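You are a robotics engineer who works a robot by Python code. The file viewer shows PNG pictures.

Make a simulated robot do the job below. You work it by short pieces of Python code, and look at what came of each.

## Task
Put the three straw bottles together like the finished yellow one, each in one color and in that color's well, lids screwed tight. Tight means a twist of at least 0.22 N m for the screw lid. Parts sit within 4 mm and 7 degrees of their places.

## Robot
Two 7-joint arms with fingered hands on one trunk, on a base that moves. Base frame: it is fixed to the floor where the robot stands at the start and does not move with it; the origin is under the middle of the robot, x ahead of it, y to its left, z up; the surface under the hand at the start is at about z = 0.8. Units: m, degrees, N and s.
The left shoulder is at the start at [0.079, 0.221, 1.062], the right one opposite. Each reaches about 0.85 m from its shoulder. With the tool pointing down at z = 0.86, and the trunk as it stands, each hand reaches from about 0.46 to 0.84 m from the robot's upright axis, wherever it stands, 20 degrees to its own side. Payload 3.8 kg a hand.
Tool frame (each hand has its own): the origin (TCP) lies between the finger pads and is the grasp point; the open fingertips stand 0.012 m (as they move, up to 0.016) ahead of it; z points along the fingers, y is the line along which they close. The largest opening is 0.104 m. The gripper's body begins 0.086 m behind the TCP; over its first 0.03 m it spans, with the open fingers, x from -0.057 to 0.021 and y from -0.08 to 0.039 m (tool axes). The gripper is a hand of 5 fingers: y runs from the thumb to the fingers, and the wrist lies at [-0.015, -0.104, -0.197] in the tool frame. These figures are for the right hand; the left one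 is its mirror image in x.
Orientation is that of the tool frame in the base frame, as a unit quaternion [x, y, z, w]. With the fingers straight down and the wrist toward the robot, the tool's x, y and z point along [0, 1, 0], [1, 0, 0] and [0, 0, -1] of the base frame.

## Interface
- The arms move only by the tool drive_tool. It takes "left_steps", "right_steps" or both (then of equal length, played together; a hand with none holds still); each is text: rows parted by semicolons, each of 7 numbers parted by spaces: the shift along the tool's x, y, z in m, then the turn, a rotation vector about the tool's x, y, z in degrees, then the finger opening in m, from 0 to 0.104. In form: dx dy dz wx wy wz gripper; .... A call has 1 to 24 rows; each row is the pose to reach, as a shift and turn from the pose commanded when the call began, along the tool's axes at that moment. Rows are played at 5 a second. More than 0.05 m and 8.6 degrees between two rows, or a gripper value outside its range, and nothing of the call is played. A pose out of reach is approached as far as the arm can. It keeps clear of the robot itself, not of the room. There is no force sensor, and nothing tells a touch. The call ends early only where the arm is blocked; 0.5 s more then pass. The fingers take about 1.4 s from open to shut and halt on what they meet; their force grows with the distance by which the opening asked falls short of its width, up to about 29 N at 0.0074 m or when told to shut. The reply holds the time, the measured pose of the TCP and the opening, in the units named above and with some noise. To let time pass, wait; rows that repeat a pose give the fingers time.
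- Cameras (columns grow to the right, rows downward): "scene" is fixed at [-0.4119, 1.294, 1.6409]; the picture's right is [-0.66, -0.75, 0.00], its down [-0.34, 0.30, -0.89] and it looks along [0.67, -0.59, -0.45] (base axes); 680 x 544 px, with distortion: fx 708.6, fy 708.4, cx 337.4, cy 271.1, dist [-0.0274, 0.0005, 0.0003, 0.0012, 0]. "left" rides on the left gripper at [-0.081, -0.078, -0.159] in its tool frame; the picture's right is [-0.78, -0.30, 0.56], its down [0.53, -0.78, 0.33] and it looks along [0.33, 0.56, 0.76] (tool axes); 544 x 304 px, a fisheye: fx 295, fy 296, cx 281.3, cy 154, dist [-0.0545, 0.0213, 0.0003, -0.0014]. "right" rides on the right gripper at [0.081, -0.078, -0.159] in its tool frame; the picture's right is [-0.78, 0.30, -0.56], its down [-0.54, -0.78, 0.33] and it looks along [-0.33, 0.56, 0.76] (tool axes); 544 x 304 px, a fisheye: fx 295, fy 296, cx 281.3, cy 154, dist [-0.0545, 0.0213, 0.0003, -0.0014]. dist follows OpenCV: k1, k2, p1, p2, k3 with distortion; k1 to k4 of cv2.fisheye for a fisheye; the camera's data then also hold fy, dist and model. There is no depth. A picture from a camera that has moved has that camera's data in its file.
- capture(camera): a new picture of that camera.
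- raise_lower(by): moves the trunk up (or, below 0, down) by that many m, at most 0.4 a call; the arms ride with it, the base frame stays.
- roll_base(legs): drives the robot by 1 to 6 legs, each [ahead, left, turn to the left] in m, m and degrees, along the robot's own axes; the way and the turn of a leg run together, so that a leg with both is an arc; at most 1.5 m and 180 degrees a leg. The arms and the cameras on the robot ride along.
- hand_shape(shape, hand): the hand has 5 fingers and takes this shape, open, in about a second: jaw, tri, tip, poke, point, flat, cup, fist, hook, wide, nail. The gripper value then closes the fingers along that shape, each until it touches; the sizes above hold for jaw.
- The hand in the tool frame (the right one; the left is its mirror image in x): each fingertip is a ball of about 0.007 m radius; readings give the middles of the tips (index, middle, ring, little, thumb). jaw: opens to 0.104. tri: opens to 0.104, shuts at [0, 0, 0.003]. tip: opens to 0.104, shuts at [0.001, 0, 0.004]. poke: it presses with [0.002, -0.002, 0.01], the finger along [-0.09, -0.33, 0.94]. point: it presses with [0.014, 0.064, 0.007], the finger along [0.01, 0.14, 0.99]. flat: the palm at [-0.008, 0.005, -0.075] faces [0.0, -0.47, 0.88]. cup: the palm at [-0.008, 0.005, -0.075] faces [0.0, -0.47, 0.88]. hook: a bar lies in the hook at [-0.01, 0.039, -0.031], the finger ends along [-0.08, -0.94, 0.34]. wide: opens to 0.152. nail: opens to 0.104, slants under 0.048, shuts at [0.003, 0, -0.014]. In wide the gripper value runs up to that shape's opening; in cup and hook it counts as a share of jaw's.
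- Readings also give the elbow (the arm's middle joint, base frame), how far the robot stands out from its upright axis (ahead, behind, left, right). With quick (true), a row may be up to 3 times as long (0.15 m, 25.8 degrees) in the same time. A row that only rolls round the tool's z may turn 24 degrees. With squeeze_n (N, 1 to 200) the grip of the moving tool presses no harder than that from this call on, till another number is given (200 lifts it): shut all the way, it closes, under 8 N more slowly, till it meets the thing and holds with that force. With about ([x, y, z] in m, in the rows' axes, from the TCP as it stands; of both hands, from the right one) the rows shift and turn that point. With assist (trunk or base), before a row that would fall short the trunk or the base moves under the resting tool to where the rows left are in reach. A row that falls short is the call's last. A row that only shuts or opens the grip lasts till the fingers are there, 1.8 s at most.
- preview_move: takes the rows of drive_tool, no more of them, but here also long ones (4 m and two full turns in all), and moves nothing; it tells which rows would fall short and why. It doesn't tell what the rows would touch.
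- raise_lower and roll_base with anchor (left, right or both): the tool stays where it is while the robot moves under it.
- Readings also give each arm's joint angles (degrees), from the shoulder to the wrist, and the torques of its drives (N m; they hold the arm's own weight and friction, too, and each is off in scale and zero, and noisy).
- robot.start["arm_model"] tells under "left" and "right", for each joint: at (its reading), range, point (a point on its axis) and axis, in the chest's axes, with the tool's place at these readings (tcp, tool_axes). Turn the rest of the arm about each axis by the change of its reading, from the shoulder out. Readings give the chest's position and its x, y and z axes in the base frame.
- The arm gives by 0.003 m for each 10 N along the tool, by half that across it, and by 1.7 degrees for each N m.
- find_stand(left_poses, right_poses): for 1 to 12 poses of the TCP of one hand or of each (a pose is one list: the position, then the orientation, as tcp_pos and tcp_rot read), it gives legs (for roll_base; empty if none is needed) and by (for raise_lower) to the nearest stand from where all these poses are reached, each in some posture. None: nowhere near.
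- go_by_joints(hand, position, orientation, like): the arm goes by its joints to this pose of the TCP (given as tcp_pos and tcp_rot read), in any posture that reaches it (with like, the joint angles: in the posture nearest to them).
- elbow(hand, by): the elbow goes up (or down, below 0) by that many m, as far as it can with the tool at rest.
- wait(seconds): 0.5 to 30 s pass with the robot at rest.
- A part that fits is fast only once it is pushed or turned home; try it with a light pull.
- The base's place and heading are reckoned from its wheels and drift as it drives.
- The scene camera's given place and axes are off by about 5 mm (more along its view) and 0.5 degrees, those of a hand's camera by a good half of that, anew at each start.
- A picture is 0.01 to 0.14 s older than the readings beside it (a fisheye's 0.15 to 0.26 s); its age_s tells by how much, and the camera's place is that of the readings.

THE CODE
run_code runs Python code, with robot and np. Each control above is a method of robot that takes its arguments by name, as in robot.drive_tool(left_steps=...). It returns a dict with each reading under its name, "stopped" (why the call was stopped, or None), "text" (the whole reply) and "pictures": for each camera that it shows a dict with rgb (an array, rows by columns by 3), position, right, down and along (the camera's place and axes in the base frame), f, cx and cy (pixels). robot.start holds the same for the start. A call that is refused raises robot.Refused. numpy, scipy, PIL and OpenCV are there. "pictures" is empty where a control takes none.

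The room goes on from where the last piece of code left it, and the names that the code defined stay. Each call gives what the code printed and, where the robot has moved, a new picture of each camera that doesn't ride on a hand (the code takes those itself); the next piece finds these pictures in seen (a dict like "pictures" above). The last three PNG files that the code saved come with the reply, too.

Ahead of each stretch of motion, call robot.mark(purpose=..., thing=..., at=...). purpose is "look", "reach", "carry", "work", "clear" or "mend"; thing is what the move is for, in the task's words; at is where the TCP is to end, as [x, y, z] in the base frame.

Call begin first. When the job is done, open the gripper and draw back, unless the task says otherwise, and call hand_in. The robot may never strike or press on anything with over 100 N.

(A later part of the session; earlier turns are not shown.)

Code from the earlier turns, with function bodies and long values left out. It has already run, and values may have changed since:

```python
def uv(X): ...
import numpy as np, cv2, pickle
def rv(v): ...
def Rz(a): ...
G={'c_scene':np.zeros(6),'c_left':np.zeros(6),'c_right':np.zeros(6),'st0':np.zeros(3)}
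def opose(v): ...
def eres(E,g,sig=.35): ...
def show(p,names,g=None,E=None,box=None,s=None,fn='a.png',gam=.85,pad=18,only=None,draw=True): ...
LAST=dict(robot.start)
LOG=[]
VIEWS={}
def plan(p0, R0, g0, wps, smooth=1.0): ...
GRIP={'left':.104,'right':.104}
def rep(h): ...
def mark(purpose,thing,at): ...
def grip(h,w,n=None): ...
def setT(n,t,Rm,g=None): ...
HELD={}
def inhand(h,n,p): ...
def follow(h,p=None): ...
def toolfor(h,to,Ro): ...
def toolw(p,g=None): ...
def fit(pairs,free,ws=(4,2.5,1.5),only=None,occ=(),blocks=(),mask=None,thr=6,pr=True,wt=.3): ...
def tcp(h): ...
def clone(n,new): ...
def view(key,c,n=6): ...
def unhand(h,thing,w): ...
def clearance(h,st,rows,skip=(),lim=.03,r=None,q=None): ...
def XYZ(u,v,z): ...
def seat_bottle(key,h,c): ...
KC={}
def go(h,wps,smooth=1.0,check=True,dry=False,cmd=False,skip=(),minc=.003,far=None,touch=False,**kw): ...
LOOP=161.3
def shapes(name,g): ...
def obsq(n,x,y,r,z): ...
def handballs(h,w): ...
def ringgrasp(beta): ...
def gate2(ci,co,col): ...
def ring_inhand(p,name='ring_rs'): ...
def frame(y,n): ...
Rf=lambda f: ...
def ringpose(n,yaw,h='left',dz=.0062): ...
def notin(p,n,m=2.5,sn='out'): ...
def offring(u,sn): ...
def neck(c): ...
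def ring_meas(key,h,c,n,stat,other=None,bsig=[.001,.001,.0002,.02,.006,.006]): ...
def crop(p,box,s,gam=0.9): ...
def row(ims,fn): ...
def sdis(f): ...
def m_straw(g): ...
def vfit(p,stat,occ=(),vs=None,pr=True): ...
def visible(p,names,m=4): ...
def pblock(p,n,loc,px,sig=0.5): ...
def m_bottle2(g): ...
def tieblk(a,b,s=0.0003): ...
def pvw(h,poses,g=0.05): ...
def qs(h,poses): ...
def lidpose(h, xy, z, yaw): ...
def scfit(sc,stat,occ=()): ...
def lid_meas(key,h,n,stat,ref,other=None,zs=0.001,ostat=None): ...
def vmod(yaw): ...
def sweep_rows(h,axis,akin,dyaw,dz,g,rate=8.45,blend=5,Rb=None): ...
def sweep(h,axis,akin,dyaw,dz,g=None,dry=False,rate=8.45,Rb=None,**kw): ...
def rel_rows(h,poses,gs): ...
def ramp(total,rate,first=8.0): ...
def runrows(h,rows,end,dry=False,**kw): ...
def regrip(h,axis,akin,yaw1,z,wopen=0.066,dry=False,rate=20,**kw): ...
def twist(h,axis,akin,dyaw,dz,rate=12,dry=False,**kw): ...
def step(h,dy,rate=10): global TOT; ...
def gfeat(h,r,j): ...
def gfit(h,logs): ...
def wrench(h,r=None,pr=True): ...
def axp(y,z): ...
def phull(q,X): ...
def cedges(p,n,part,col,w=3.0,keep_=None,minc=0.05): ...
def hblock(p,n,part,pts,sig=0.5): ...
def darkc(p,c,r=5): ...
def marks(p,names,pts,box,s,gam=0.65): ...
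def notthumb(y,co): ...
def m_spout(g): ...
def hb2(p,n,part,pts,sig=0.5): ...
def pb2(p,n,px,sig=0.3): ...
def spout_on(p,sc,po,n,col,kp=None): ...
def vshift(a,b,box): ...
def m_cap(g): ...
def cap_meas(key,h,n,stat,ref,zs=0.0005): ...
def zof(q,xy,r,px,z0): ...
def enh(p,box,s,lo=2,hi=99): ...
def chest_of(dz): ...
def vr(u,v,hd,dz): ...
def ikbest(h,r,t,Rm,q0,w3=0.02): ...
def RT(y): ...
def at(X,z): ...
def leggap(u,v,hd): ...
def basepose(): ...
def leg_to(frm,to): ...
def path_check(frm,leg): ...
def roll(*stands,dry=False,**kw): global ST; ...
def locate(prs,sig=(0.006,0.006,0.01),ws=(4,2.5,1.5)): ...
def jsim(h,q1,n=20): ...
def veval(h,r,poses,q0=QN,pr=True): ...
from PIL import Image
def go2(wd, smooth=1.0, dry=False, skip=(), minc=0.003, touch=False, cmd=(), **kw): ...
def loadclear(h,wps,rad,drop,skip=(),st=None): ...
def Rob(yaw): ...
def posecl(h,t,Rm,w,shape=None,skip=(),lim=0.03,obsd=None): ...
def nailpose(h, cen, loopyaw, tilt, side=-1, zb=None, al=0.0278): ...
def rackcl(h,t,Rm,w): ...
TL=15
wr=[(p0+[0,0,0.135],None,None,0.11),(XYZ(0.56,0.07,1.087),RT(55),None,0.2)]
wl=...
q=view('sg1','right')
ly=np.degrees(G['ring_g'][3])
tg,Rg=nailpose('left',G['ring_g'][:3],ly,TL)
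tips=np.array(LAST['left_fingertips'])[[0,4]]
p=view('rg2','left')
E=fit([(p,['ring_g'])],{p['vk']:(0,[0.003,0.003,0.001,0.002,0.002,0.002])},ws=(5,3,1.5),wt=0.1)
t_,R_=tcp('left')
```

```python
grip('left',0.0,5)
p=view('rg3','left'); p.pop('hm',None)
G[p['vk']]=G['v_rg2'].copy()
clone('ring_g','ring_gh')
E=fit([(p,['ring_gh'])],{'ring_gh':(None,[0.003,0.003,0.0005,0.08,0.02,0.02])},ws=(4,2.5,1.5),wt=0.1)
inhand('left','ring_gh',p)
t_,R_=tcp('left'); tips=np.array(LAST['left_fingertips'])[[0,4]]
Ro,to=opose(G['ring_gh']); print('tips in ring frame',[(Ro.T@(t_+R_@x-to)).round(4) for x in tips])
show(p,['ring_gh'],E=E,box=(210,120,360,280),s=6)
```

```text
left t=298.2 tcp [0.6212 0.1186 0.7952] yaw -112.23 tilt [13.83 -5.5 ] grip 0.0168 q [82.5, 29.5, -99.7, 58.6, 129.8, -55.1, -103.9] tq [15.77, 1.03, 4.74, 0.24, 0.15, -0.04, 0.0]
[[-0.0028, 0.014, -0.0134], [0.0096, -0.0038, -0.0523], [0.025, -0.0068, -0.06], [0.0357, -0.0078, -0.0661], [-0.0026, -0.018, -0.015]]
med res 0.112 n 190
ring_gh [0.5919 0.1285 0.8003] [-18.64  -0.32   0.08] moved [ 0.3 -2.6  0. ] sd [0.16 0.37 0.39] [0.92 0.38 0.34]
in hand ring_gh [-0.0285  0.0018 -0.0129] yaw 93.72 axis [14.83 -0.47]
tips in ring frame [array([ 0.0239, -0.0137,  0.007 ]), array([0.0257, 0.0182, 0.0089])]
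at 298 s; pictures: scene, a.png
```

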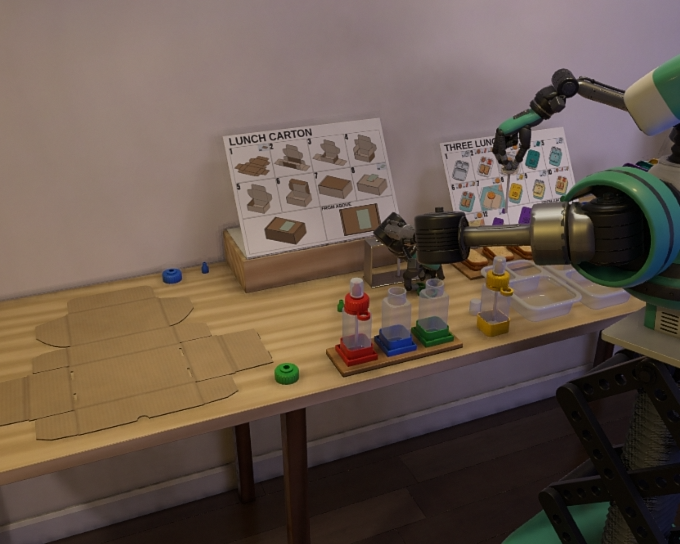

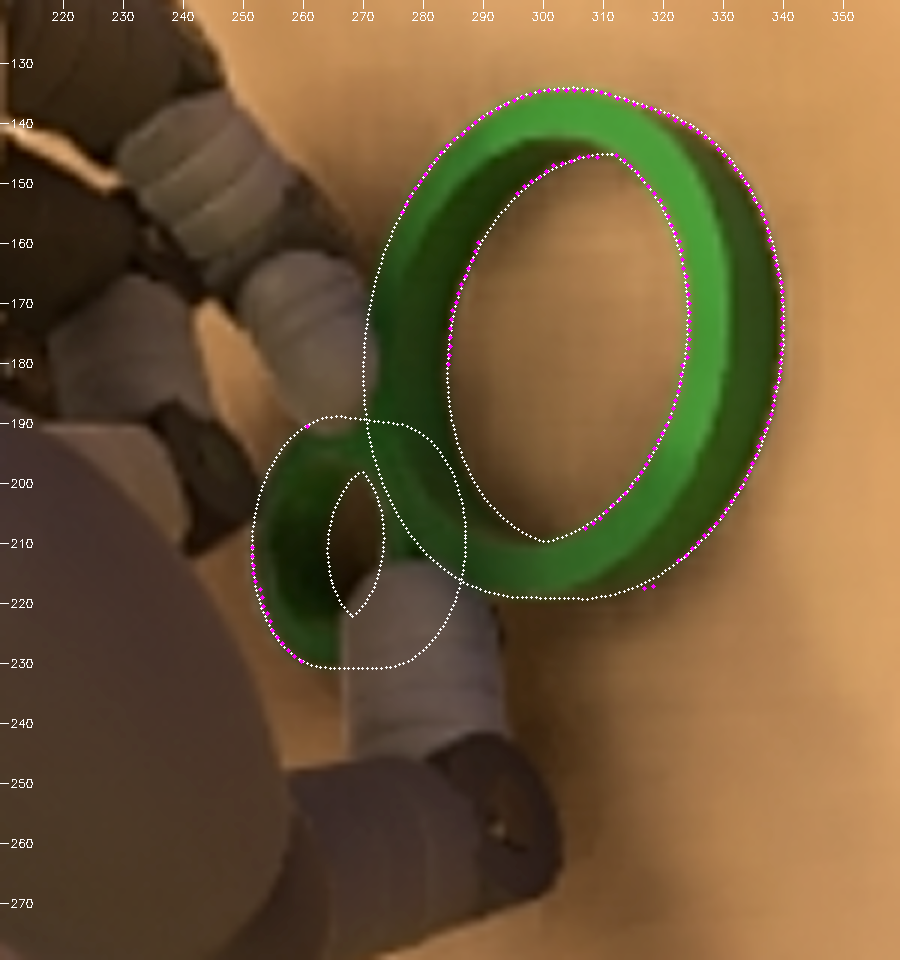

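```python
for r_ in LOG:
    if isinstance(r_,dict) and r_.get('left_shape')=='nail':
        print(r_['clock'],r_['left_tcp_pos'],r_['left_grip_width'],r_['left_fingertips'][0],r_['left_fingertips'][4],r_['left_joint torques'][5])
print([k for k in VIEWS][-60:])
```

```text
97.1 [0.6057, 0.2574, 0.8303] 0.0993 [0.0005, 0.057, 0.0032] [0.0001, -0.0592, 0.002] -0.05
104.0 [0.6066, 0.2607, 0.8217] 0.0423 [-0.0014, 0.0281, -0.0142] [-0.0011, -0.0284, -0.015] -0.07
105.5 [0.6052, 0.2592, 0.7936] 0.0421 [-0.0014, 0.0281, -0.0142] [-0.0011, -0.0284, -0.015] 0.07
106.8 [0.605, 0.259, 0.7939] 0.0165 [-0.0028, 0.013, -0.0136] [-0.0018, -0.0177, -0.0146] -0.13
108.1 [0.6042, 0.259, 0.8078] 0.0144 [-0.0031, 0.0137, -0.0131] [-0.0028, -0.0174, -0.0144] -0.07
112.0 [0.4732, 0.4603, 0.945] 0.0151 [-0.0026, 0.0129, -0.0137] [-0.0021, -0.0175, -0.0149] -0.17
113.2 [0.4706, 0.4591, 0.938] 0.0151 [-0.0026, 0.0129, -0.0137] [-0.0021, -0.0175, -0.0149] 0.0
115.4 [0.4704, 0.4577, 0.9143] 0.0151 [-0.0026, 0.0129, -0.0137] [-0.0021, -0.0175, -0.0149] -0.1
117.2 [0.472, 0.458, 0.9137] 0.044 [-0.0014, 0.0282, -0.0149] [-0.0009, -0.03, -0.0146] -0.08
118.7 [0.4703, 0.4599, 0.9733] 0.044 [-0.0014, 0.0282, -0.0149] [-0.0009, -0.03, -0.0146] -0.1
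281.9 [0.6261, 0.5845, 1.0402] 0.0974 [-0.0006, 0.0574, 0.0034] [0.0004, -0.0598, 0.0024] 0.62
287.4 [0.6268, 0.5845, 1.0404] 0.0921 [-0.0011, 0.0584, 0.0018] [0.0004, -0.0598, 0.0024] 0.7
294.8 [0.6177, 0.1109, 0.8167] 0.043 [-0.0017, 0.0279, -0.0143] [-0.0013, -0.0288, -0.0145] 0.27
296.1 [0.6239, 0.1074, 0.7939] 0.043 [-0.0017, 0.0279, -0.0143] [-0.0013, -0.0288, -0.0145] -0.01
298.2 [0.6238, 0.1069, 0.7944] 0.0168 [-0.0028, 0.014, -0.0134] [-0.0026, -0.018, -0.015] -0.04
['sh9', 'h10', 'sh10', 'h11', 'sh11', 'h12', 'sh12', 'oh12', 'h13', 'sh13', 'i1', 'i2', 'i3', 'oi3', 'si3', 'i4', 'oi4', 'si4', 'i5', 'si5', 'i6', 'si6', 'i7', 'si7', 'j1', 'j2', 'j3', 'sj3', 'j4', 'sj4', 'j5', 'sj5', 'j6', 'sj6', 'sj7', 'j7', 'sk0', 'k1', 'ok1', 'sk1', 'k2', 'k3', 'k4', 'cl0', 'cr0', 'b3h', 'gh1', 'b3g', 'b3c', 'w1l', 'w1r', 'bb1', 'bb2', 'bb3', 'gb0', 'gb1', 'gb2', 's3h', 's3g', 'rg2']
at 298 s; pictures: none, as the robot has not moved
```

```python
def ringwp(c,yaw,v,om=41): 
    t,Rm=toolfor('left',c,Rz(yaw)); return (t,Rm,None,v,om)
c0=G['ring_gh'][:3].copy(); y0=np.degrees(G['ring_gh'][3])
t_,R_=tcp('left')
w1=[(t_+XYZ(-0.002,0,0.014),None,None,0.035),(t_+XYZ(-0.035,0.005,0.075),None,None,0.11),ringwp(XYZ(0.45,0.34,0.94),y0+18,0.13),ringwp(XYZ(0.425,0.36,0.985),y0+48,0.13)]
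nk=neck('g')
w2=[ringwp(XYZ(0.39,0.38,0.99),y0+85,0.1),ringwp(XYZ(0.355,0.397,0.985),y0+120,0.1),ringwp(at(nk,0.975),y0+155,0.1),ringwp(at(nk,0.9525),LOOP+5,0.05)]
w3=[ringwp(at(nk,0.9222),LOOP+5,0.05)]
st=tcp('left'); rows=plan(*st,GRIP['left'],w1); print(len(rows))
print([min(v[0] for v in rackcl('left',st[0]+st[1]@x[:3],st[1]@rv(np.radians(x[3:6])),0.022).values()) for x in rows])
go('left',w1,dry=True,skip=('rack',))
pv_=[(w[0],w[1]) for w in w1+w2+w3]
print(pvw('left',pv_,0.0))
rows=plan(*st,0.0,w1+w2+w3); clearance('left',st,rows,('rack','bottle_g','boot','well'))
```

```text
15
[9, 9, 10, 14, 22, 28, 36, 50, 68, 86, 101, 115, 130, 139, 141]
   clear: {} elbow end [0.235 0.518 1.19 ] q [ 106.   70. -100.  116.   89.  -48.  -19.] ikerr 0.0002
15 rows: every row is in reach
Traceback (most recent call last):
  File "code215", line 13, in <module>
    print(pvw('left',pv_,0.0))
          ~~~^^^^^^^^^^^^^^^^
  File "code103", line 4, in pvw
    v=R.from_matrix(R0.T@Rm).as_rotvec(); a=np.linalg.norm(v)
                    ~~~~^~~
ValueError: matmul: Input operand 1 does not have enough dimensions (has 0, gufunc core with signature (n?,k),(k,m?)->(n?,m?) requires 1)
at 298 s; pictures: scene
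```

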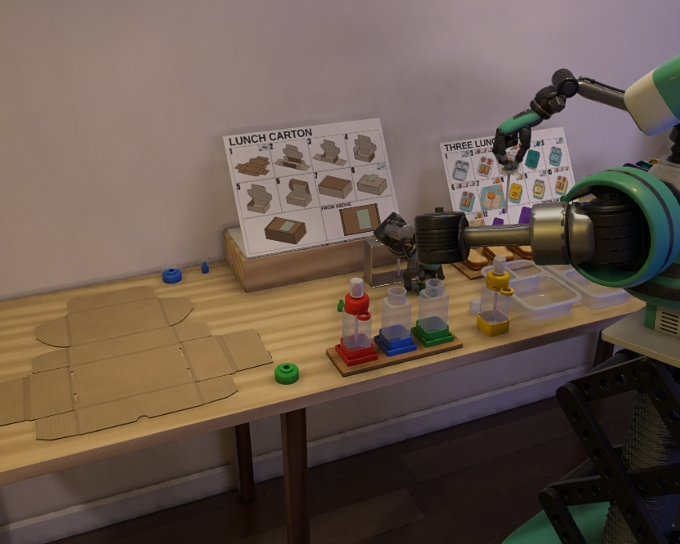

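```python
pv_=[(w[0],w[1] if w[1] is not None else R_) for w in w1+w2+w3]
print(pvw('left',pv_,0.0))
rows=plan(*st,0.0,w1+w2+w3); clearance('left',st,rows,('rack','bottle_g','boot','well'))
```

```text
left hand would fall short: row 8, 9 (row 8: joint 4 at its end (1 is at the shoulder); short by 0.027 m and 311.0 degrees; another posture of the arm reaches the last pose; with assist the robot looks for a place from which the rows are in reach)
   clear: {'bottle_b': (27, 'finger', 34), 'bottle_b_neck': (17, 'finger', 34)} elbow end [0.299 0.47  1.187] q [ 103.   54. -108.  124.   75. -115.  140.] ikerr 0.0128
at 298 s; pictures: scene
```

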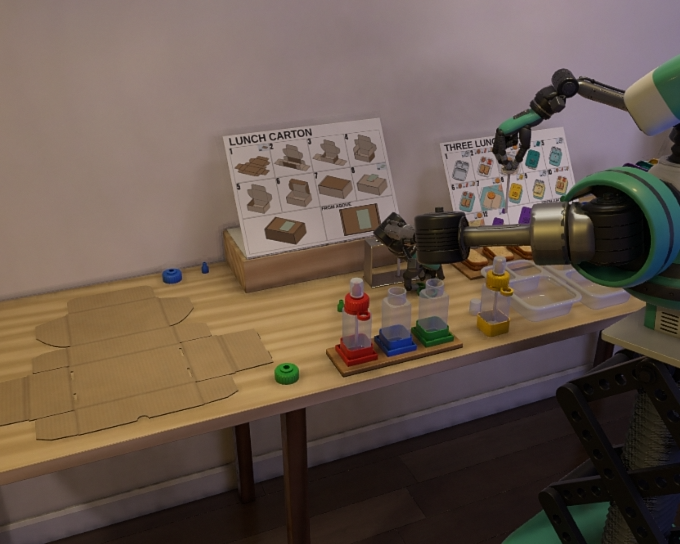

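```python
mark('carry','green ring onto the green bottle',w3[0][0])
go('left',w1,skip=('rack',))
p=view('rg4','left'); p.pop('hm',None); follow('left',p)
E=fit([(p,['ring_gh'])],{'ring_gh':(None,[0.002,0.002,0.0015,0.08,0.08,0.08])},ws=(4,2.5,1.5),wt=0.1)
inhand('left','ring_gh',p); print(LAST['left_fingertips'])
show(p,['ring_gh'],E=E,box=(210,120,360,280),s=6)
for yl in (LOOP+5,LOOP,LOOP-10,LOOP-20):
    w2=[ringwp(XYZ(0.39,0.38,0.99),y0+85,0.1),ringwp(XYZ(0.355,0.397,0.985),y0+120,0.1),ringwp(at(nk,0.975),min(y0+155,yl),0.1),ringwp(at(nk,0.9525),yl,0.05)]
    w3=[ringwp(at(nk,0.9222),yl,0.05)]
    print(yl,pvw('left',[(w[0],w[1]) for w in w2+w3],0.0))
```

```text
clear: {} elbow end [0.235 0.518 1.19 ] q [ 106.   70. -100.  116.   89.  -48.  -19.] ikerr 0.0002
left t=301.7 tcp [0.5432 0.2204 0.981 ] yaw -64.43 tilt [13.17  6.64] grip 0.0143 q [116.1, 68.8, -113.1, 116.0, 91.5, -43.8, -19.4] tq [10.96, -2.6, 7.51, -0.72, 0.01, 0.82, -0.05]
   actual-aim uvz mm [-0.6 -1.5  1.1] deg [-0.18 -0.04 -0.2 ] | actual-cmd [-0.6 -1.5  1.1] [-0.18 -0.04 -0.2 ] elbow [0.2352, 0.5161, 1.2171]
med res 0.579 n 130
ring_gh [0.5146 0.2079 0.9849] [25.23  0.47 -8.12] moved [-1.4  2.5 -1.3] sd [0.88 0.21 1.1 ] [0.59 1.57 1.14]
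in hand ring_gh [-0.0291 -0.001  -0.0117] yaw 89.93 axis [ 7.33 -3.36]
[[-0.0028, 0.0146, -0.0133], [0.0091, -0.0034, -0.0559], [0.0244, -0.0049, -0.0641], [0.0374, -0.0055, -0.0695], [-0.002, -0.017, -0.0142]]
166.3 every row is in reach
161.3 every row is in reach
151.3 every row is in reach
141.3 every row is in reach
at 302 s; pictures: scene, a.png
```

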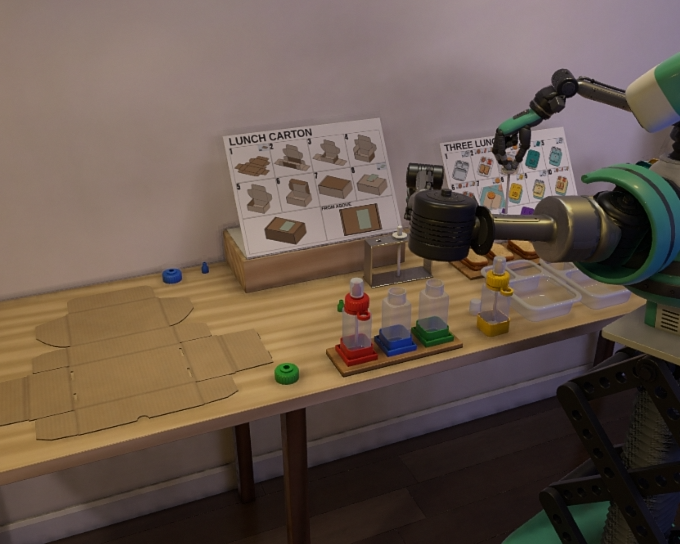

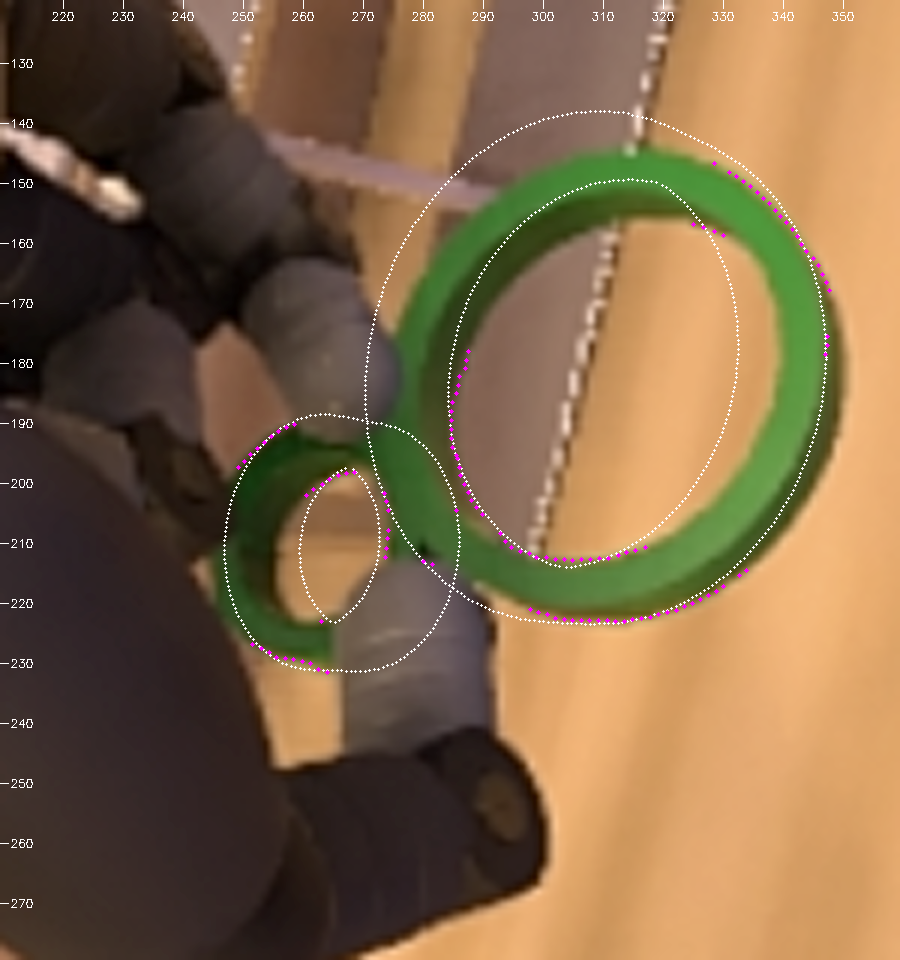

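```python
def ring_refit(p,h,n,tilts=(5,0,-5,-10,-15,-20)):
    t,Rm=toolw(p); s=-1 if h=='left' else 1; best=None
    for a in tilts:
        # ring frame in tool axes: x (to the loop) = -s*tool x, z = -tool z, swung about the nails
        B0=np.array([[-s,0,0],[0,s,0],[0,0,-1.]]).T
        Q=rv([0,np.radians(a)*(-s)*-1,0]); piv=np.array([s*0.0025,-0.0012,-0.0135])
        B=Q@B0; o=piv+B@np.array([-0.0255,0,-0.007])
        setT(n,t+Rm@o,Rm@B)
        E=fit([(p,[n])],{n:(None,[0.004,0.004,0.003,0.1,0.15,0.15])},ws=(6,4,2.5,1.5),wt=0.1,pr=False)
        npts=sum(len(e[-1]) if hasattr(e[-1],'__len__') else 0 for e in E) if False else None
        r_=np.abs(eres(E,G)) if len(E) else np.array([9])
        sc=(r_<1.5).sum()
        print(a,len(r_),sc,np.median(r_).round(2),np.degrees(G[n][3:]).round(1))
        if best is None or sc>best[0]: best=(sc,G[n].copy(),E)
    G[n]=best[1]; inhand(h,n,p); return best[2]
E=ring_refit(p,'left','ring_gh')
show(p,['ring_gh'],E=E,box=(210,120,360,280),s=6)
```

```text
5 311 294 0.39 [ 27.6  10.1 -19.1]
0 311 296 0.38 [ 27.7  10.  -19.2]
-5 311 296 0.36 [ 27.7  10.  -19.3]
-10 311 295 0.36 [ 27.7  10.  -19.4]
-15 311 295 0.36 [ 27.8  10.  -19.4]
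-20 311 293 0.36 [ 27.8  10.  -19.5]
in hand ring_gh [-0.0262  0.0015 -0.0011] yaw 92.11 axis [-6.72  0.5 ]
at 302 s; pictures: a.png
```

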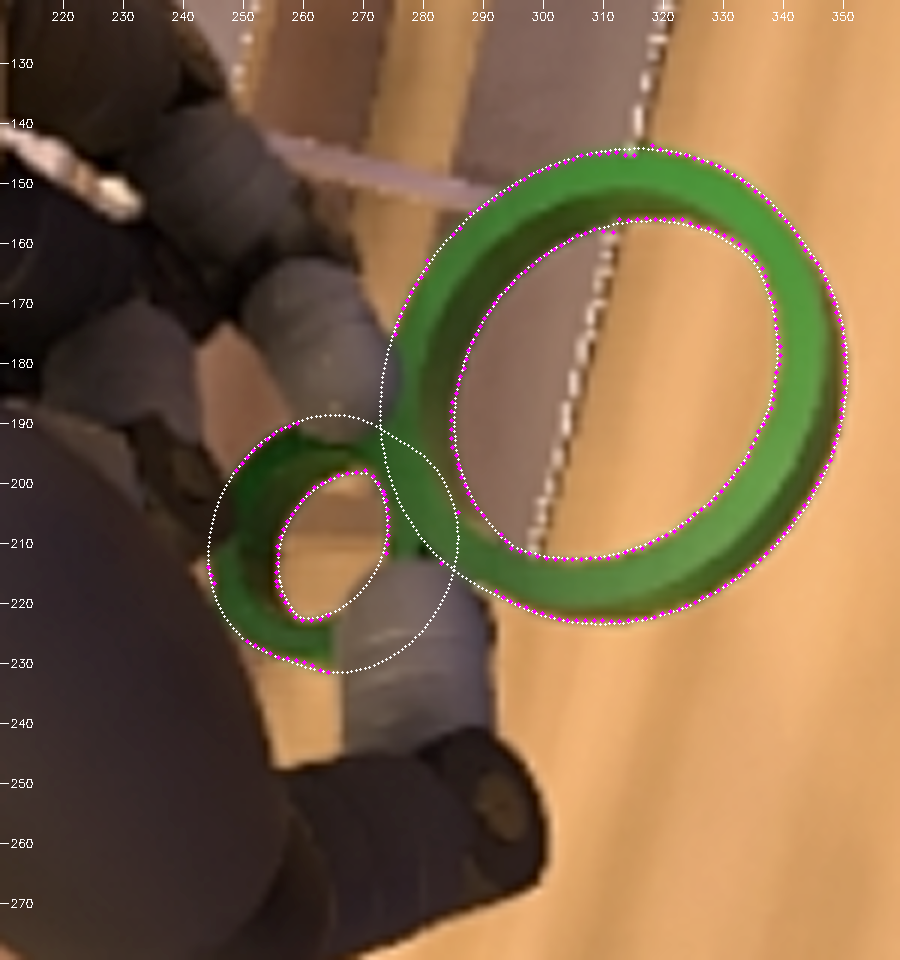

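```python
for yl in (LOOP+5,LOOP,LOOP-10,LOOP-20,LOOP-30):
    w2=[ringwp(XYZ(0.40,0.375,0.99),y0+78,0.1),ringwp(XYZ(0.36,0.395,0.985),y0+115,0.1),ringwp(at(nk,0.975),min(y0+152,yl),0.1),ringwp(at(nk,0.9525),yl,0.05)]
    w3=[ringwp(at(nk,0.9222),yl,0.05)]
    print(yl,pvw('left',[(w[0],w[1]) for w in w2+w3],0.0))
    st=tcp('left'); rows=plan(*st,0.0,w2+w3); clearance('left',st,rows,('rack','bottle_g','boot','well'))
```

```text
166.3 left hand would fall short: row 3, 4 (row 3: joint 4 at its end (1 is at the shoulder); short by 0.029 m and 22.0 degrees; another posture of the arm reaches the last pose; with assist the robot looks for a place from which the rows are in reach)
   clear: {'bottle_b_neck': (24, 'finger', 23)} elbow end [0.269 0.494 1.197] q [ 106.   61. -115.  138.   60. -107.  156.] ikerr 0.0227
161.3 left hand would fall short: row 3, 4 (row 3: joint 4 at its end (1 is at the shoulder); short by 0.029 m and 22.0 degrees; another posture of the arm reaches the last pose; with assist the robot looks for a place from which the rows are in reach)
   clear: {'bottle_b_neck': (21, 'finger', 23)} elbow end [0.258 0.502 1.195] q [ 106.   64. -115.  139.   56. -105.  150.] ikerr 0.0239
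151.3 left hand would fall short: row 3, 4, 5 (row 3: joint 4 at its end (1 is at the shoulder); short by 0.029 m and 22.0 degrees; another posture of the arm reaches the last pose; with assist the robot looks for a place from which the rows are in reach)
   clear: {'bottle_b': (29, 'finger', 22), 'bottle_b_neck': (18, 'finger', 22)} elbow end [0.233 0.518 1.189] q [ 106.   70. -116.  143.   49. -101.  139.] ikerr 0.0240
141.3 left hand would fall short: row 3, 4, 5 (row 3: joint 4 at its end (1 is at the shoulder); short by 0.029 m and 22.0 degrees; the last pose is in reach with the trunk moved by 0.05 m; with assist the robot looks for a place from which the rows are in reach)
   clear: {'bottle_b': (27, 'finger', 22), 'bottle_b_neck': (16, 'finger', 22)} elbow end [0.204 0.532 1.183] q [ 106.   76. -116.  144.   43.  -95.  126.] ikerr 0.0243
131.3 left hand would fall short: row 3, 4, 5 (row 3: joint 4 at its end (1 is at the shoulder); short by 0.029 m and 21.0 degrees; the last pose is in reach with the trunk moved by 0.05 m; with assist the robot looks for a place from which the rows are in reach)
   clear: {'bottle_b': (26, 'curl', 21), 'bottle_b_neck': (15, 'curl', 21)} elbow end [0.174 0.543 1.178] q [ 106.   82. -117.  144.   39.  -87.  114.] ikerr 0.0269
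at 302 s; pictures: scene
```

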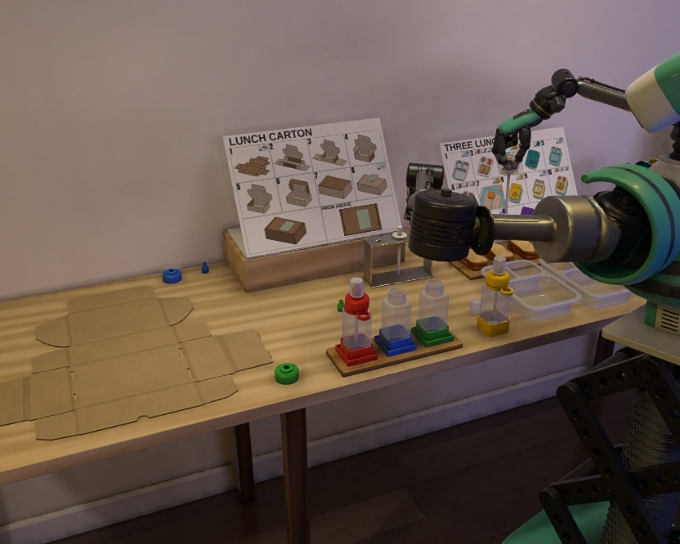

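```python
for yl in (LOOP+6,LOOP):
    w2=[ringwp(XYZ(0.425,0.375,0.985),y0+80,0.1),ringwp(XYZ(0.415,0.39,0.985),y0+115,0.1),ringwp(XYZ(0.385,0.40,0.98),y0+150,0.1),ringwp(at(nk,0.968)+XYZ(0.01,0,0),yl-5,0.1),ringwp(at(nk,0.9535),yl,0.05)]
    w3=[ringwp(at(nk,0.9222),yl,0.05)]
    print(yl,pvw('left',[(w[0],w[1]) for w in w2+w3],0.0))
    st=tcp('left'); rows=plan(*st,0.0,w2+w3); clearance('left',st,rows,('bottle_g','boot','well'))
    go('left',w2,dry=True,skip=('bottle_g',))
```

```text
167.3 every row is in reach
   clear: {'bottle_b_neck': (25, 'finger', 25)} elbow end [0.271 0.492 1.198] q [ 106.   61. -115.  137.   61. -107.  157.] ikerr 0.0002
   clear: {} elbow end [0.265 0.495 1.213] q [ 112.   62. -114.  138.   66. -109.  155.] ikerr 0.0001
22 rows: every row is in reach
161.3 every row is in reach
   clear: {'bottle_b_neck': (21, 'finger', 24)} elbow end [0.258 0.502 1.195] q [ 106.   64. -115.  139.   56. -105.  150.] ikerr 0.0002
   clear: {} elbow end [0.252 0.504 1.209] q [ 112.   65. -114.  141.   61. -107.  148.] ikerr 0.0001
21 rows: every row is in reach
at 302 s; pictures: scene
```

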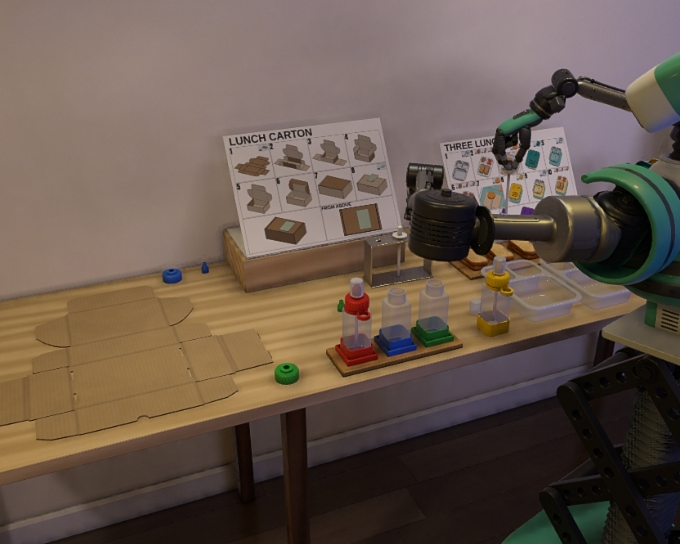

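```python
yl=LOOP+6
w2=[ringwp(XYZ(0.425,0.375,0.985),y0+80,0.1),ringwp(XYZ(0.415,0.39,0.985),y0+115,0.1),ringwp(XYZ(0.385,0.40,0.98),y0+150,0.1),ringwp(at(nk,0.968)+XYZ(0.01,0,0),yl-5,0.1),ringwp(at(nk,0.9535),yl,0.05)]
go('left',w2,skip=('bottle_g',))
p=view('rg5','left'); p.pop('hm',None); follow('left',p)
print(visible(p,['well_r','well_b','well_g','boot_b2','boot_g2','spout_g','lid_g','straw_2','lid_r2','ring_r4','cap_2']))
show(p,['well_r','well_b','well_g','boot_b2','boot_g2','spout_g','lid_g','straw_2','lid_r2','ring_gh','bottle_g','bottle_b'],box=(0,0,544,304),s=2.4)
```

```text
clear: {} elbow end [0.265 0.495 1.213] q [ 112.   62. -114.  138.   66. -109.  155.] ikerr 0.0001
left t=306.7 tcp [0.4147 0.2865 0.9493] yaw 75.32 tilt [ 6.66 -1.27] grip 0.0144 q [112.7, 61.3, -114.4, 138.7, 66.3, -109.2, 155.3] tq [9.44, -2.03, 5.68, -0.24, -0.42, -0.61, -0.05]
   actual-aim uvz mm [1.2 0.1 0. ] deg [-0.04 -0.04  0.12] | actual-cmd [1.2 0.1 0. ] [-0.04 -0.04  0.12] elbow [0.266, 0.4927, 1.2135]
['well_r', 'well_b', 'well_g', 'boot_b2', 'boot_g2', 'spout_g', 'lid_g', 'lid_r2', 'ring_r4']
at 307 s; pictures: scene, a.png
```

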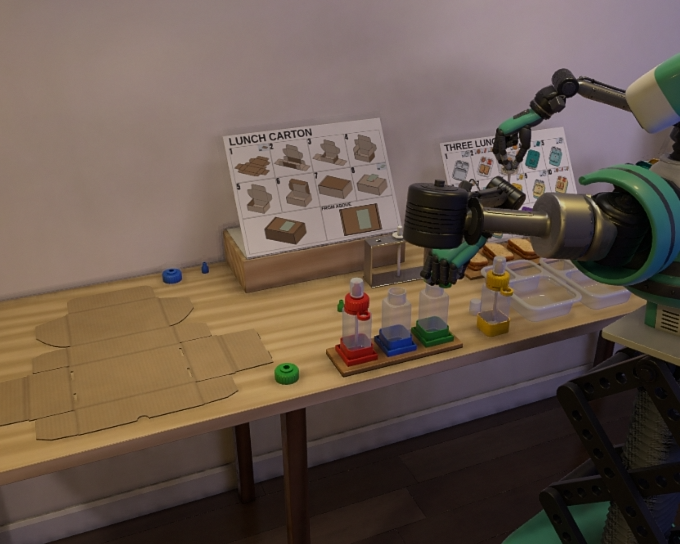

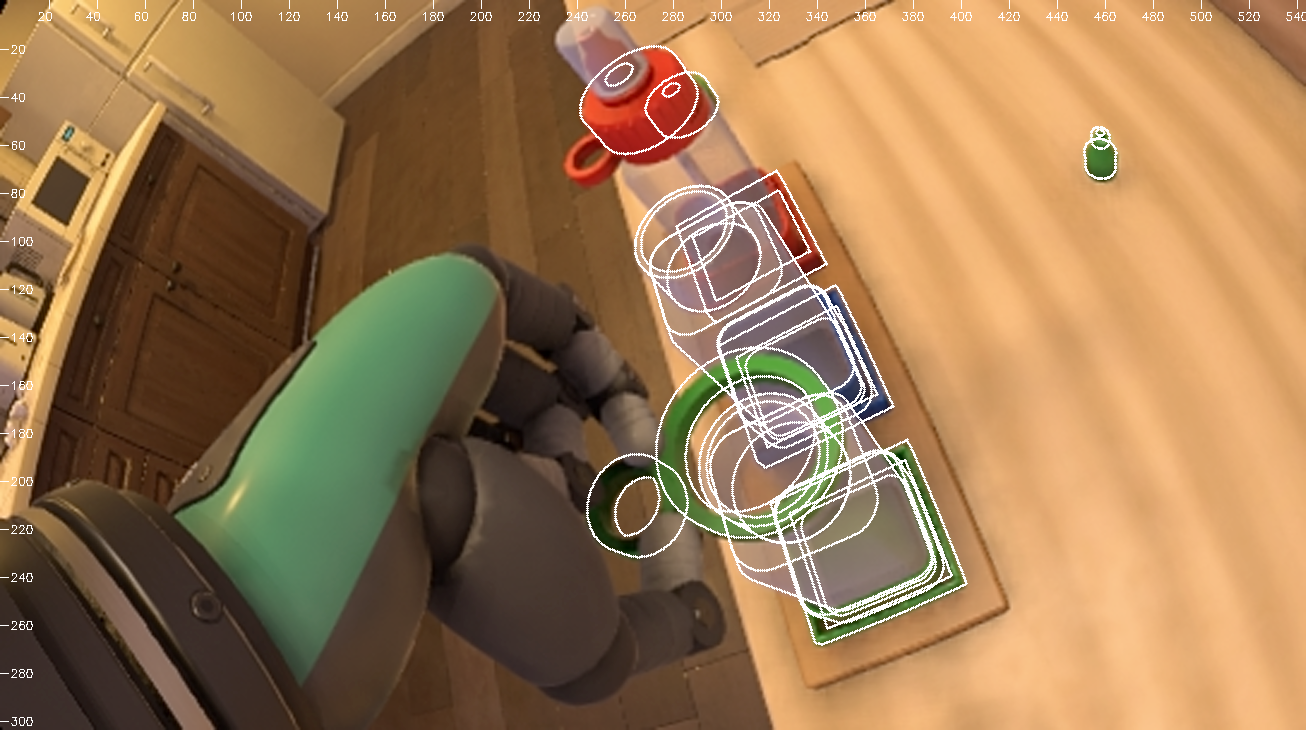

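```python
print(G['bottle_g'],G['d_bottle'])
p=ring_meas('rg6','left','g','ring_gh',['well_g','well_b','well_r','spout_g','boot_g2'])
print(G[p['vk']])
```

```text
[ 0.4388  0.2815  0.8157 -0.3349 -0.0008  0.0013] [0.025  0.0084 0.0996 0.0189 0.1285 0.0165 0.0237 0.0111 0.1047 0.0022]
med res 0.182 n 246
ring_gh [0.4403 0.2812 0.9524] [166.82   1.61   3.96] moved [-0.6 -1.  -1.6] sd [0.13 0.34 0.61] [0.48 0.67 0.65]
in hand ring_gh [-0.0257  0.0004  0.0004] yaw 91.53 axis [-10.97  -0.06]
med res 0.134 n 178
bottle_g [0.4391 0.2821 0.8156] [-18.27  -0.14   0.1 ] moved [ 0.3  0.6 -0. ] sd [0.42 0.53 0.19] [0.53 0.27 0.23]
ring-neck uvz mm [ 1.3  -0.8   8.21] tilt about u,v [0.3 4.3 0. ]
[ 0.0007  0.0007  0.0005 -0.0009 -0.0001  0.0001]
at 307 s; pictures: a.png
```

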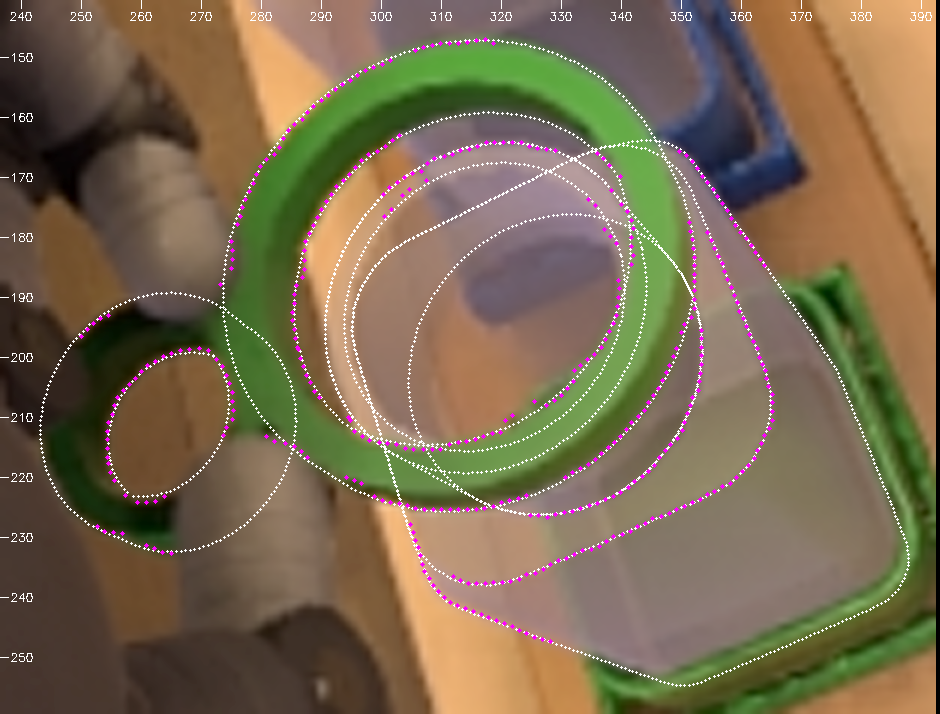

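```python
nk=neck('g')
t,Rm=toolfor('left',nk+[0,0,0.002],Rz(LOOP+7))
print(pvw('left',[(t,Rm),(t-[0,0,0.024],Rm)],0.0))
go('left',[(t,Rm,None,0.02,12)],skip=('bottle_g',))
p=ring_meas('rg7','left','g','ring_gh',['well_g','well_b','well_r','spout_g','boot_g2'],bsig=[0.0005,0.0005,0.0002,0.02,0.003,0.003])
```

```text
every row is in reach
   clear: {} elbow end [0.262 0.5   1.207] q [ 111.   63. -115.  141.   62. -108.  159.] ikerr 0.0001
left t=307.9 tcp [0.4137 0.2881 0.9422] yaw 76.87 tilt [10.83 -2.52] grip 0.0144 q [111.2, 63.0, -115.5, 141.0, 61.6, -108.0, 159.8] tq [8.93, -1.47, 5.35, 0.22, -0.46, -0.53, 0.01]
   actual-aim uvz mm [-1.  -0.   0.5] deg [ 0.08 -0.14  0.07] | actual-cmd [0.2 1.1 1. ] [ 0.1  -0.19  0.13] elbow [0.2615, 0.5027, 1.2076]
med res 0.170 n 251
ring_gh [0.4382 0.2834 0.9461] [168.37   0.5   -0.13] moved [-0.1  0.2 -0.3] sd [0.11 0.31 0.61] [0.46 0.65 0.66]
in hand ring_gh [-0.0255  0.0005  0.0008] yaw 91.6 axis [-11.09  -0.51]
med res 0.188 n 167
bottle_g [0.4382 0.2822 0.8156] [-17.9   -0.14  -0.13] moved [-0.9  0.1 -0. ] sd [0.26 0.28 0.19] [0.52 0.14 0.14]
ring-neck uvz mm [-0.07  0.99  2.  ] tilt about u,v [0.5 0.  0. ]
at 308 s; pictures: scene, a.png
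```

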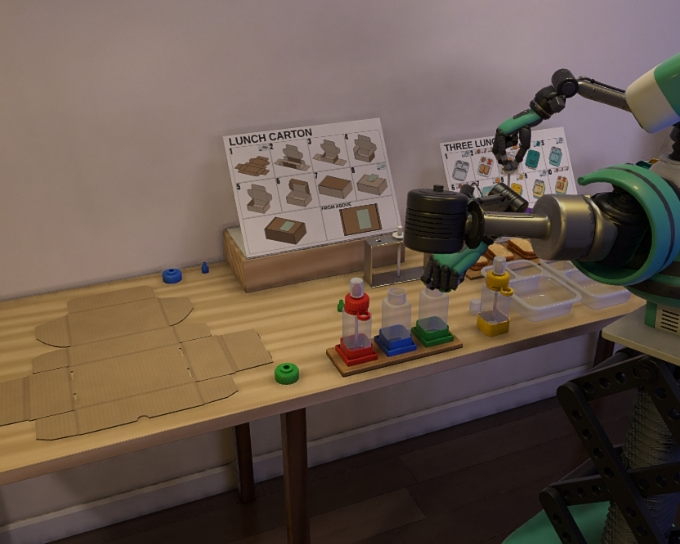

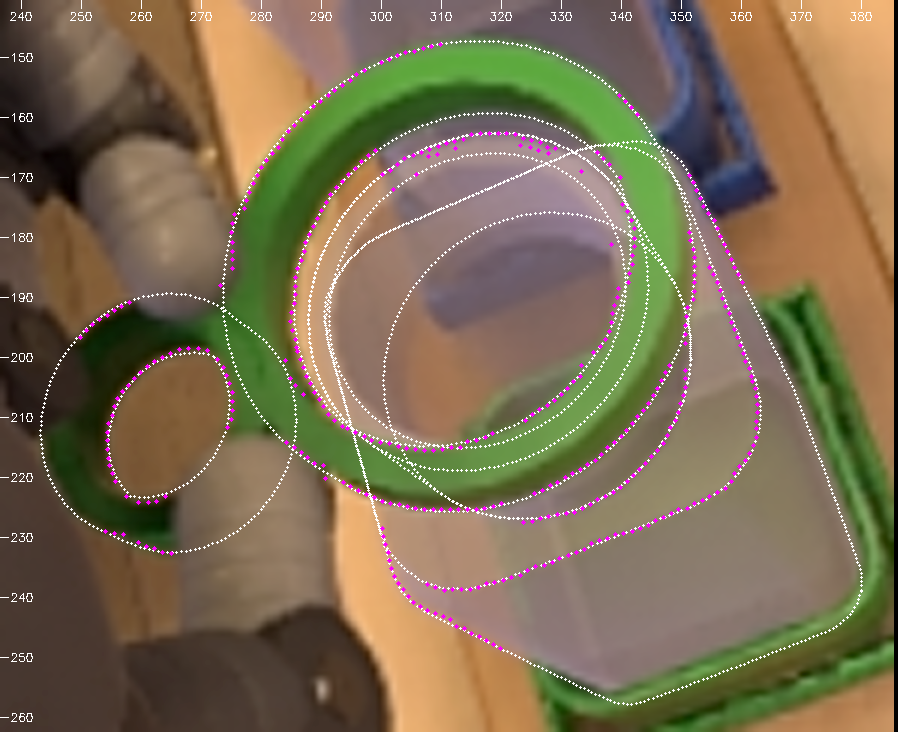

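```python
nk=neck('g')
w0=wrench('left')
t,Rm=toolfor('left',nk+XYZ(0,0.0001,0.0015),Rz(LOOP+7))
t2=t-[0,0,0.0225]
go('left',[(t,Rm,None,0.002,12),(t2,Rm,None,0.025)],skip=('bottle_g',),touch=True)
w1_=wrench('left')
p=view('rg8','left'); p.pop('hm',None); follow('left',p)
vfit(p,['well_g','well_b','well_r','spout_g','boot_g2'],occ=['bottle_g','ring_gh'],vs=(0,[0.0007]*3+[0.001]*3)); follow('left',p)
show(p,['ring_gh','bottle_g'],box=(220,120,380,270),s=6)
print(uv(G['ring_gh'][:3]-nk)*1e3,LAST['left_fingertips'])
```

```text
F [-0.1 -0.   1.5] M [-0.02  0.06 -0.02] sdMz 0.11 d [-1.17  0.2  -0.24 -0.05  0.04  0.07  0.02]
   clear: {'bottle_b_neck': (26, 'finger', 10)} elbow end [0.264 0.5   1.197] q [ 107.   63. -116.  140.   58. -106.  161.] ikerr 0.0004
left t=309.9 tcp [0.4131 0.2868 0.9182] yaw 76.82 tilt [10.47 -2.96] grip 0.0144 q [108.0, 62.2, -117.1, 139.9, 58.3, -105.9, 161.1] tq [9.25, -1.63, 5.17, 0.47, -0.48, -0.59, 0.03]
   actual-aim uvz mm [ 0.1 -1.  -0.7] deg [-0.01  0.23  0.09] | actual-cmd [-0.   0.2 -0.4] [0.05 0.12 0.11] elbow [0.2678, 0.4979, 1.1978]
F [-0.2  0.3  1.9] M [-0.17  0.09 -0.08] sdMz 0.11 d [-0.97 -0.23 -0.38 -0.15  0.01  0.02  0.04]
med res 0.256 n 317
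v_rg8 [1.  1.  0.8] [-0.06 -0.01  0.01] sd [0.3 0.3 0.5] [0.05 0.05 0.05]
[  0.8092   0.5366 -21.0048] [[-0.0029, 0.0134, -0.0146], [0.0086, -0.0041, -0.0546], [0.025, -0.0048, -0.0617], [0.0365, -0.0067, -0.0668], [-0.0021, -0.0165, -0.0143]]
at 310 s; pictures: scene, a.png
```

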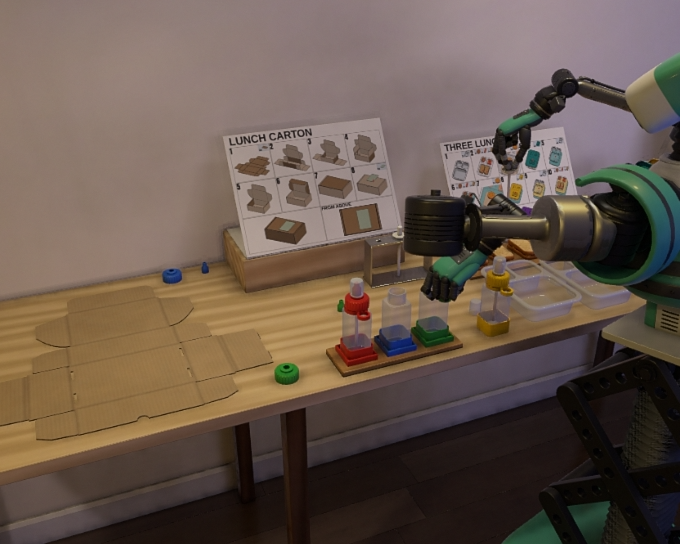

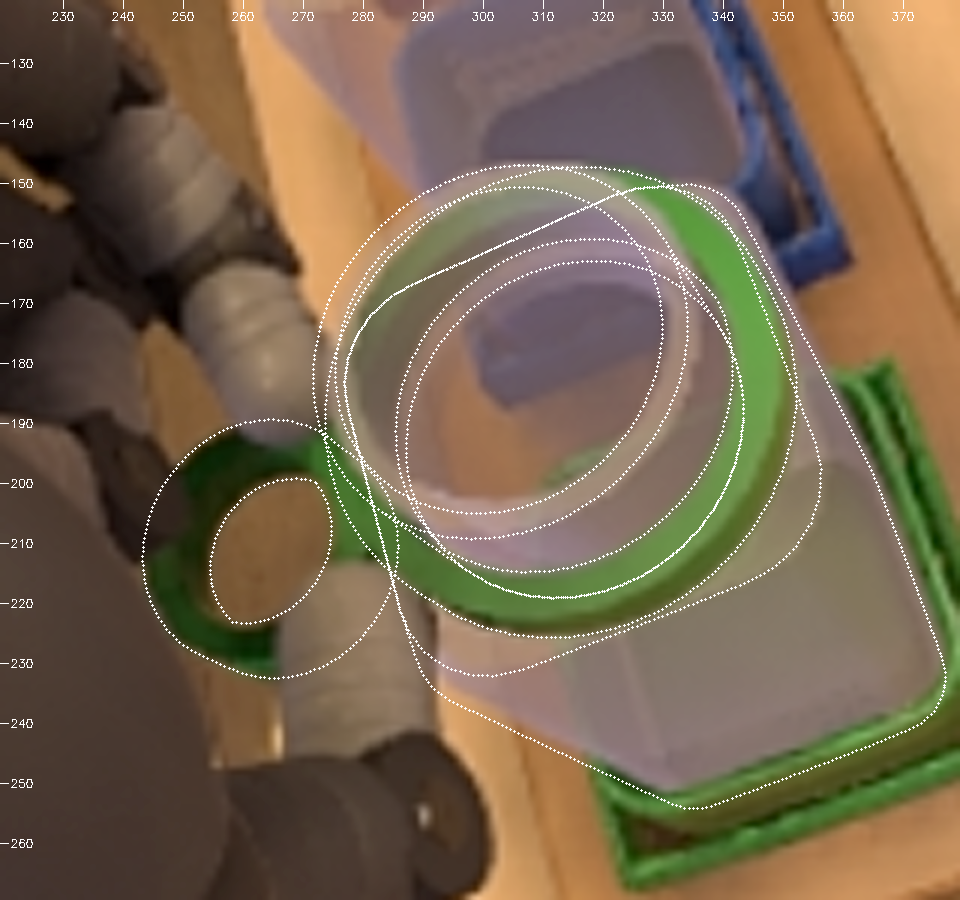

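```python
unhand('left','green ring',0.036); HELD.pop('left'); KC.pop('left',None); rep('left')
p=view('rg9','left'); p.pop('hm',None)
vfit(p,['well_g','well_b','well_r','spout_g','boot_g2'],occ=['bottle_g','ring_gh'],vs=(0,[0.0007]*3+[0.001]*3))
clone('ring_gh','ring_g2'); G['ring_g2'][:]=[*nk[:2],0.9215,np.radians(168),0,0]
E=fit([(p,['ring_g2'])],{'ring_g2':(None,[0.0008,0.0008,0.001,0.1,0.02,0.02])},ws=(3,2,1.5),wt=0.1)
show(p,['ring_g2'],E=E,box=(220,120,380,270),s=6)
# straw in the right hand: fit with the tube's end
q=view('sg2','right'); q.pop('hm',None); follow('right',q)
Image.fromarray(np.array(enh(q,(195,170,305,250),10))).save('b.png') if False else show(q,[],box=(195,170,305,250),s=9,fn='b.png')
```

```text
left t=311.2 tcp [0.4141 0.288  0.9192] yaw 76.81 tilt [10.51 -2.93] grip 0.0353 q [108.0, 62.3, -117.1, 140.0, 58.3, -105.9, 161.1] tq [9.23, -1.29, 5.33, 0.54, -0.43, -0.63, 0.0]
med res 0.217 n 312
v_rg9 [1.2 0.8 0.3] [-0.05 -0.02  0.01] sd [0.3 0.3 0.5] [0.05 0.05 0.05]
med res 0.160 n 242
ring_g2 [0.439  0.2828 0.9215] [167.85   0.55  -0.02] moved [ 1.   0.4 -0. ] sd [0.1  0.23 0.53] [0.36 0.7  0.63]
at 311 s; pictures: scene, a.png, b.png
```

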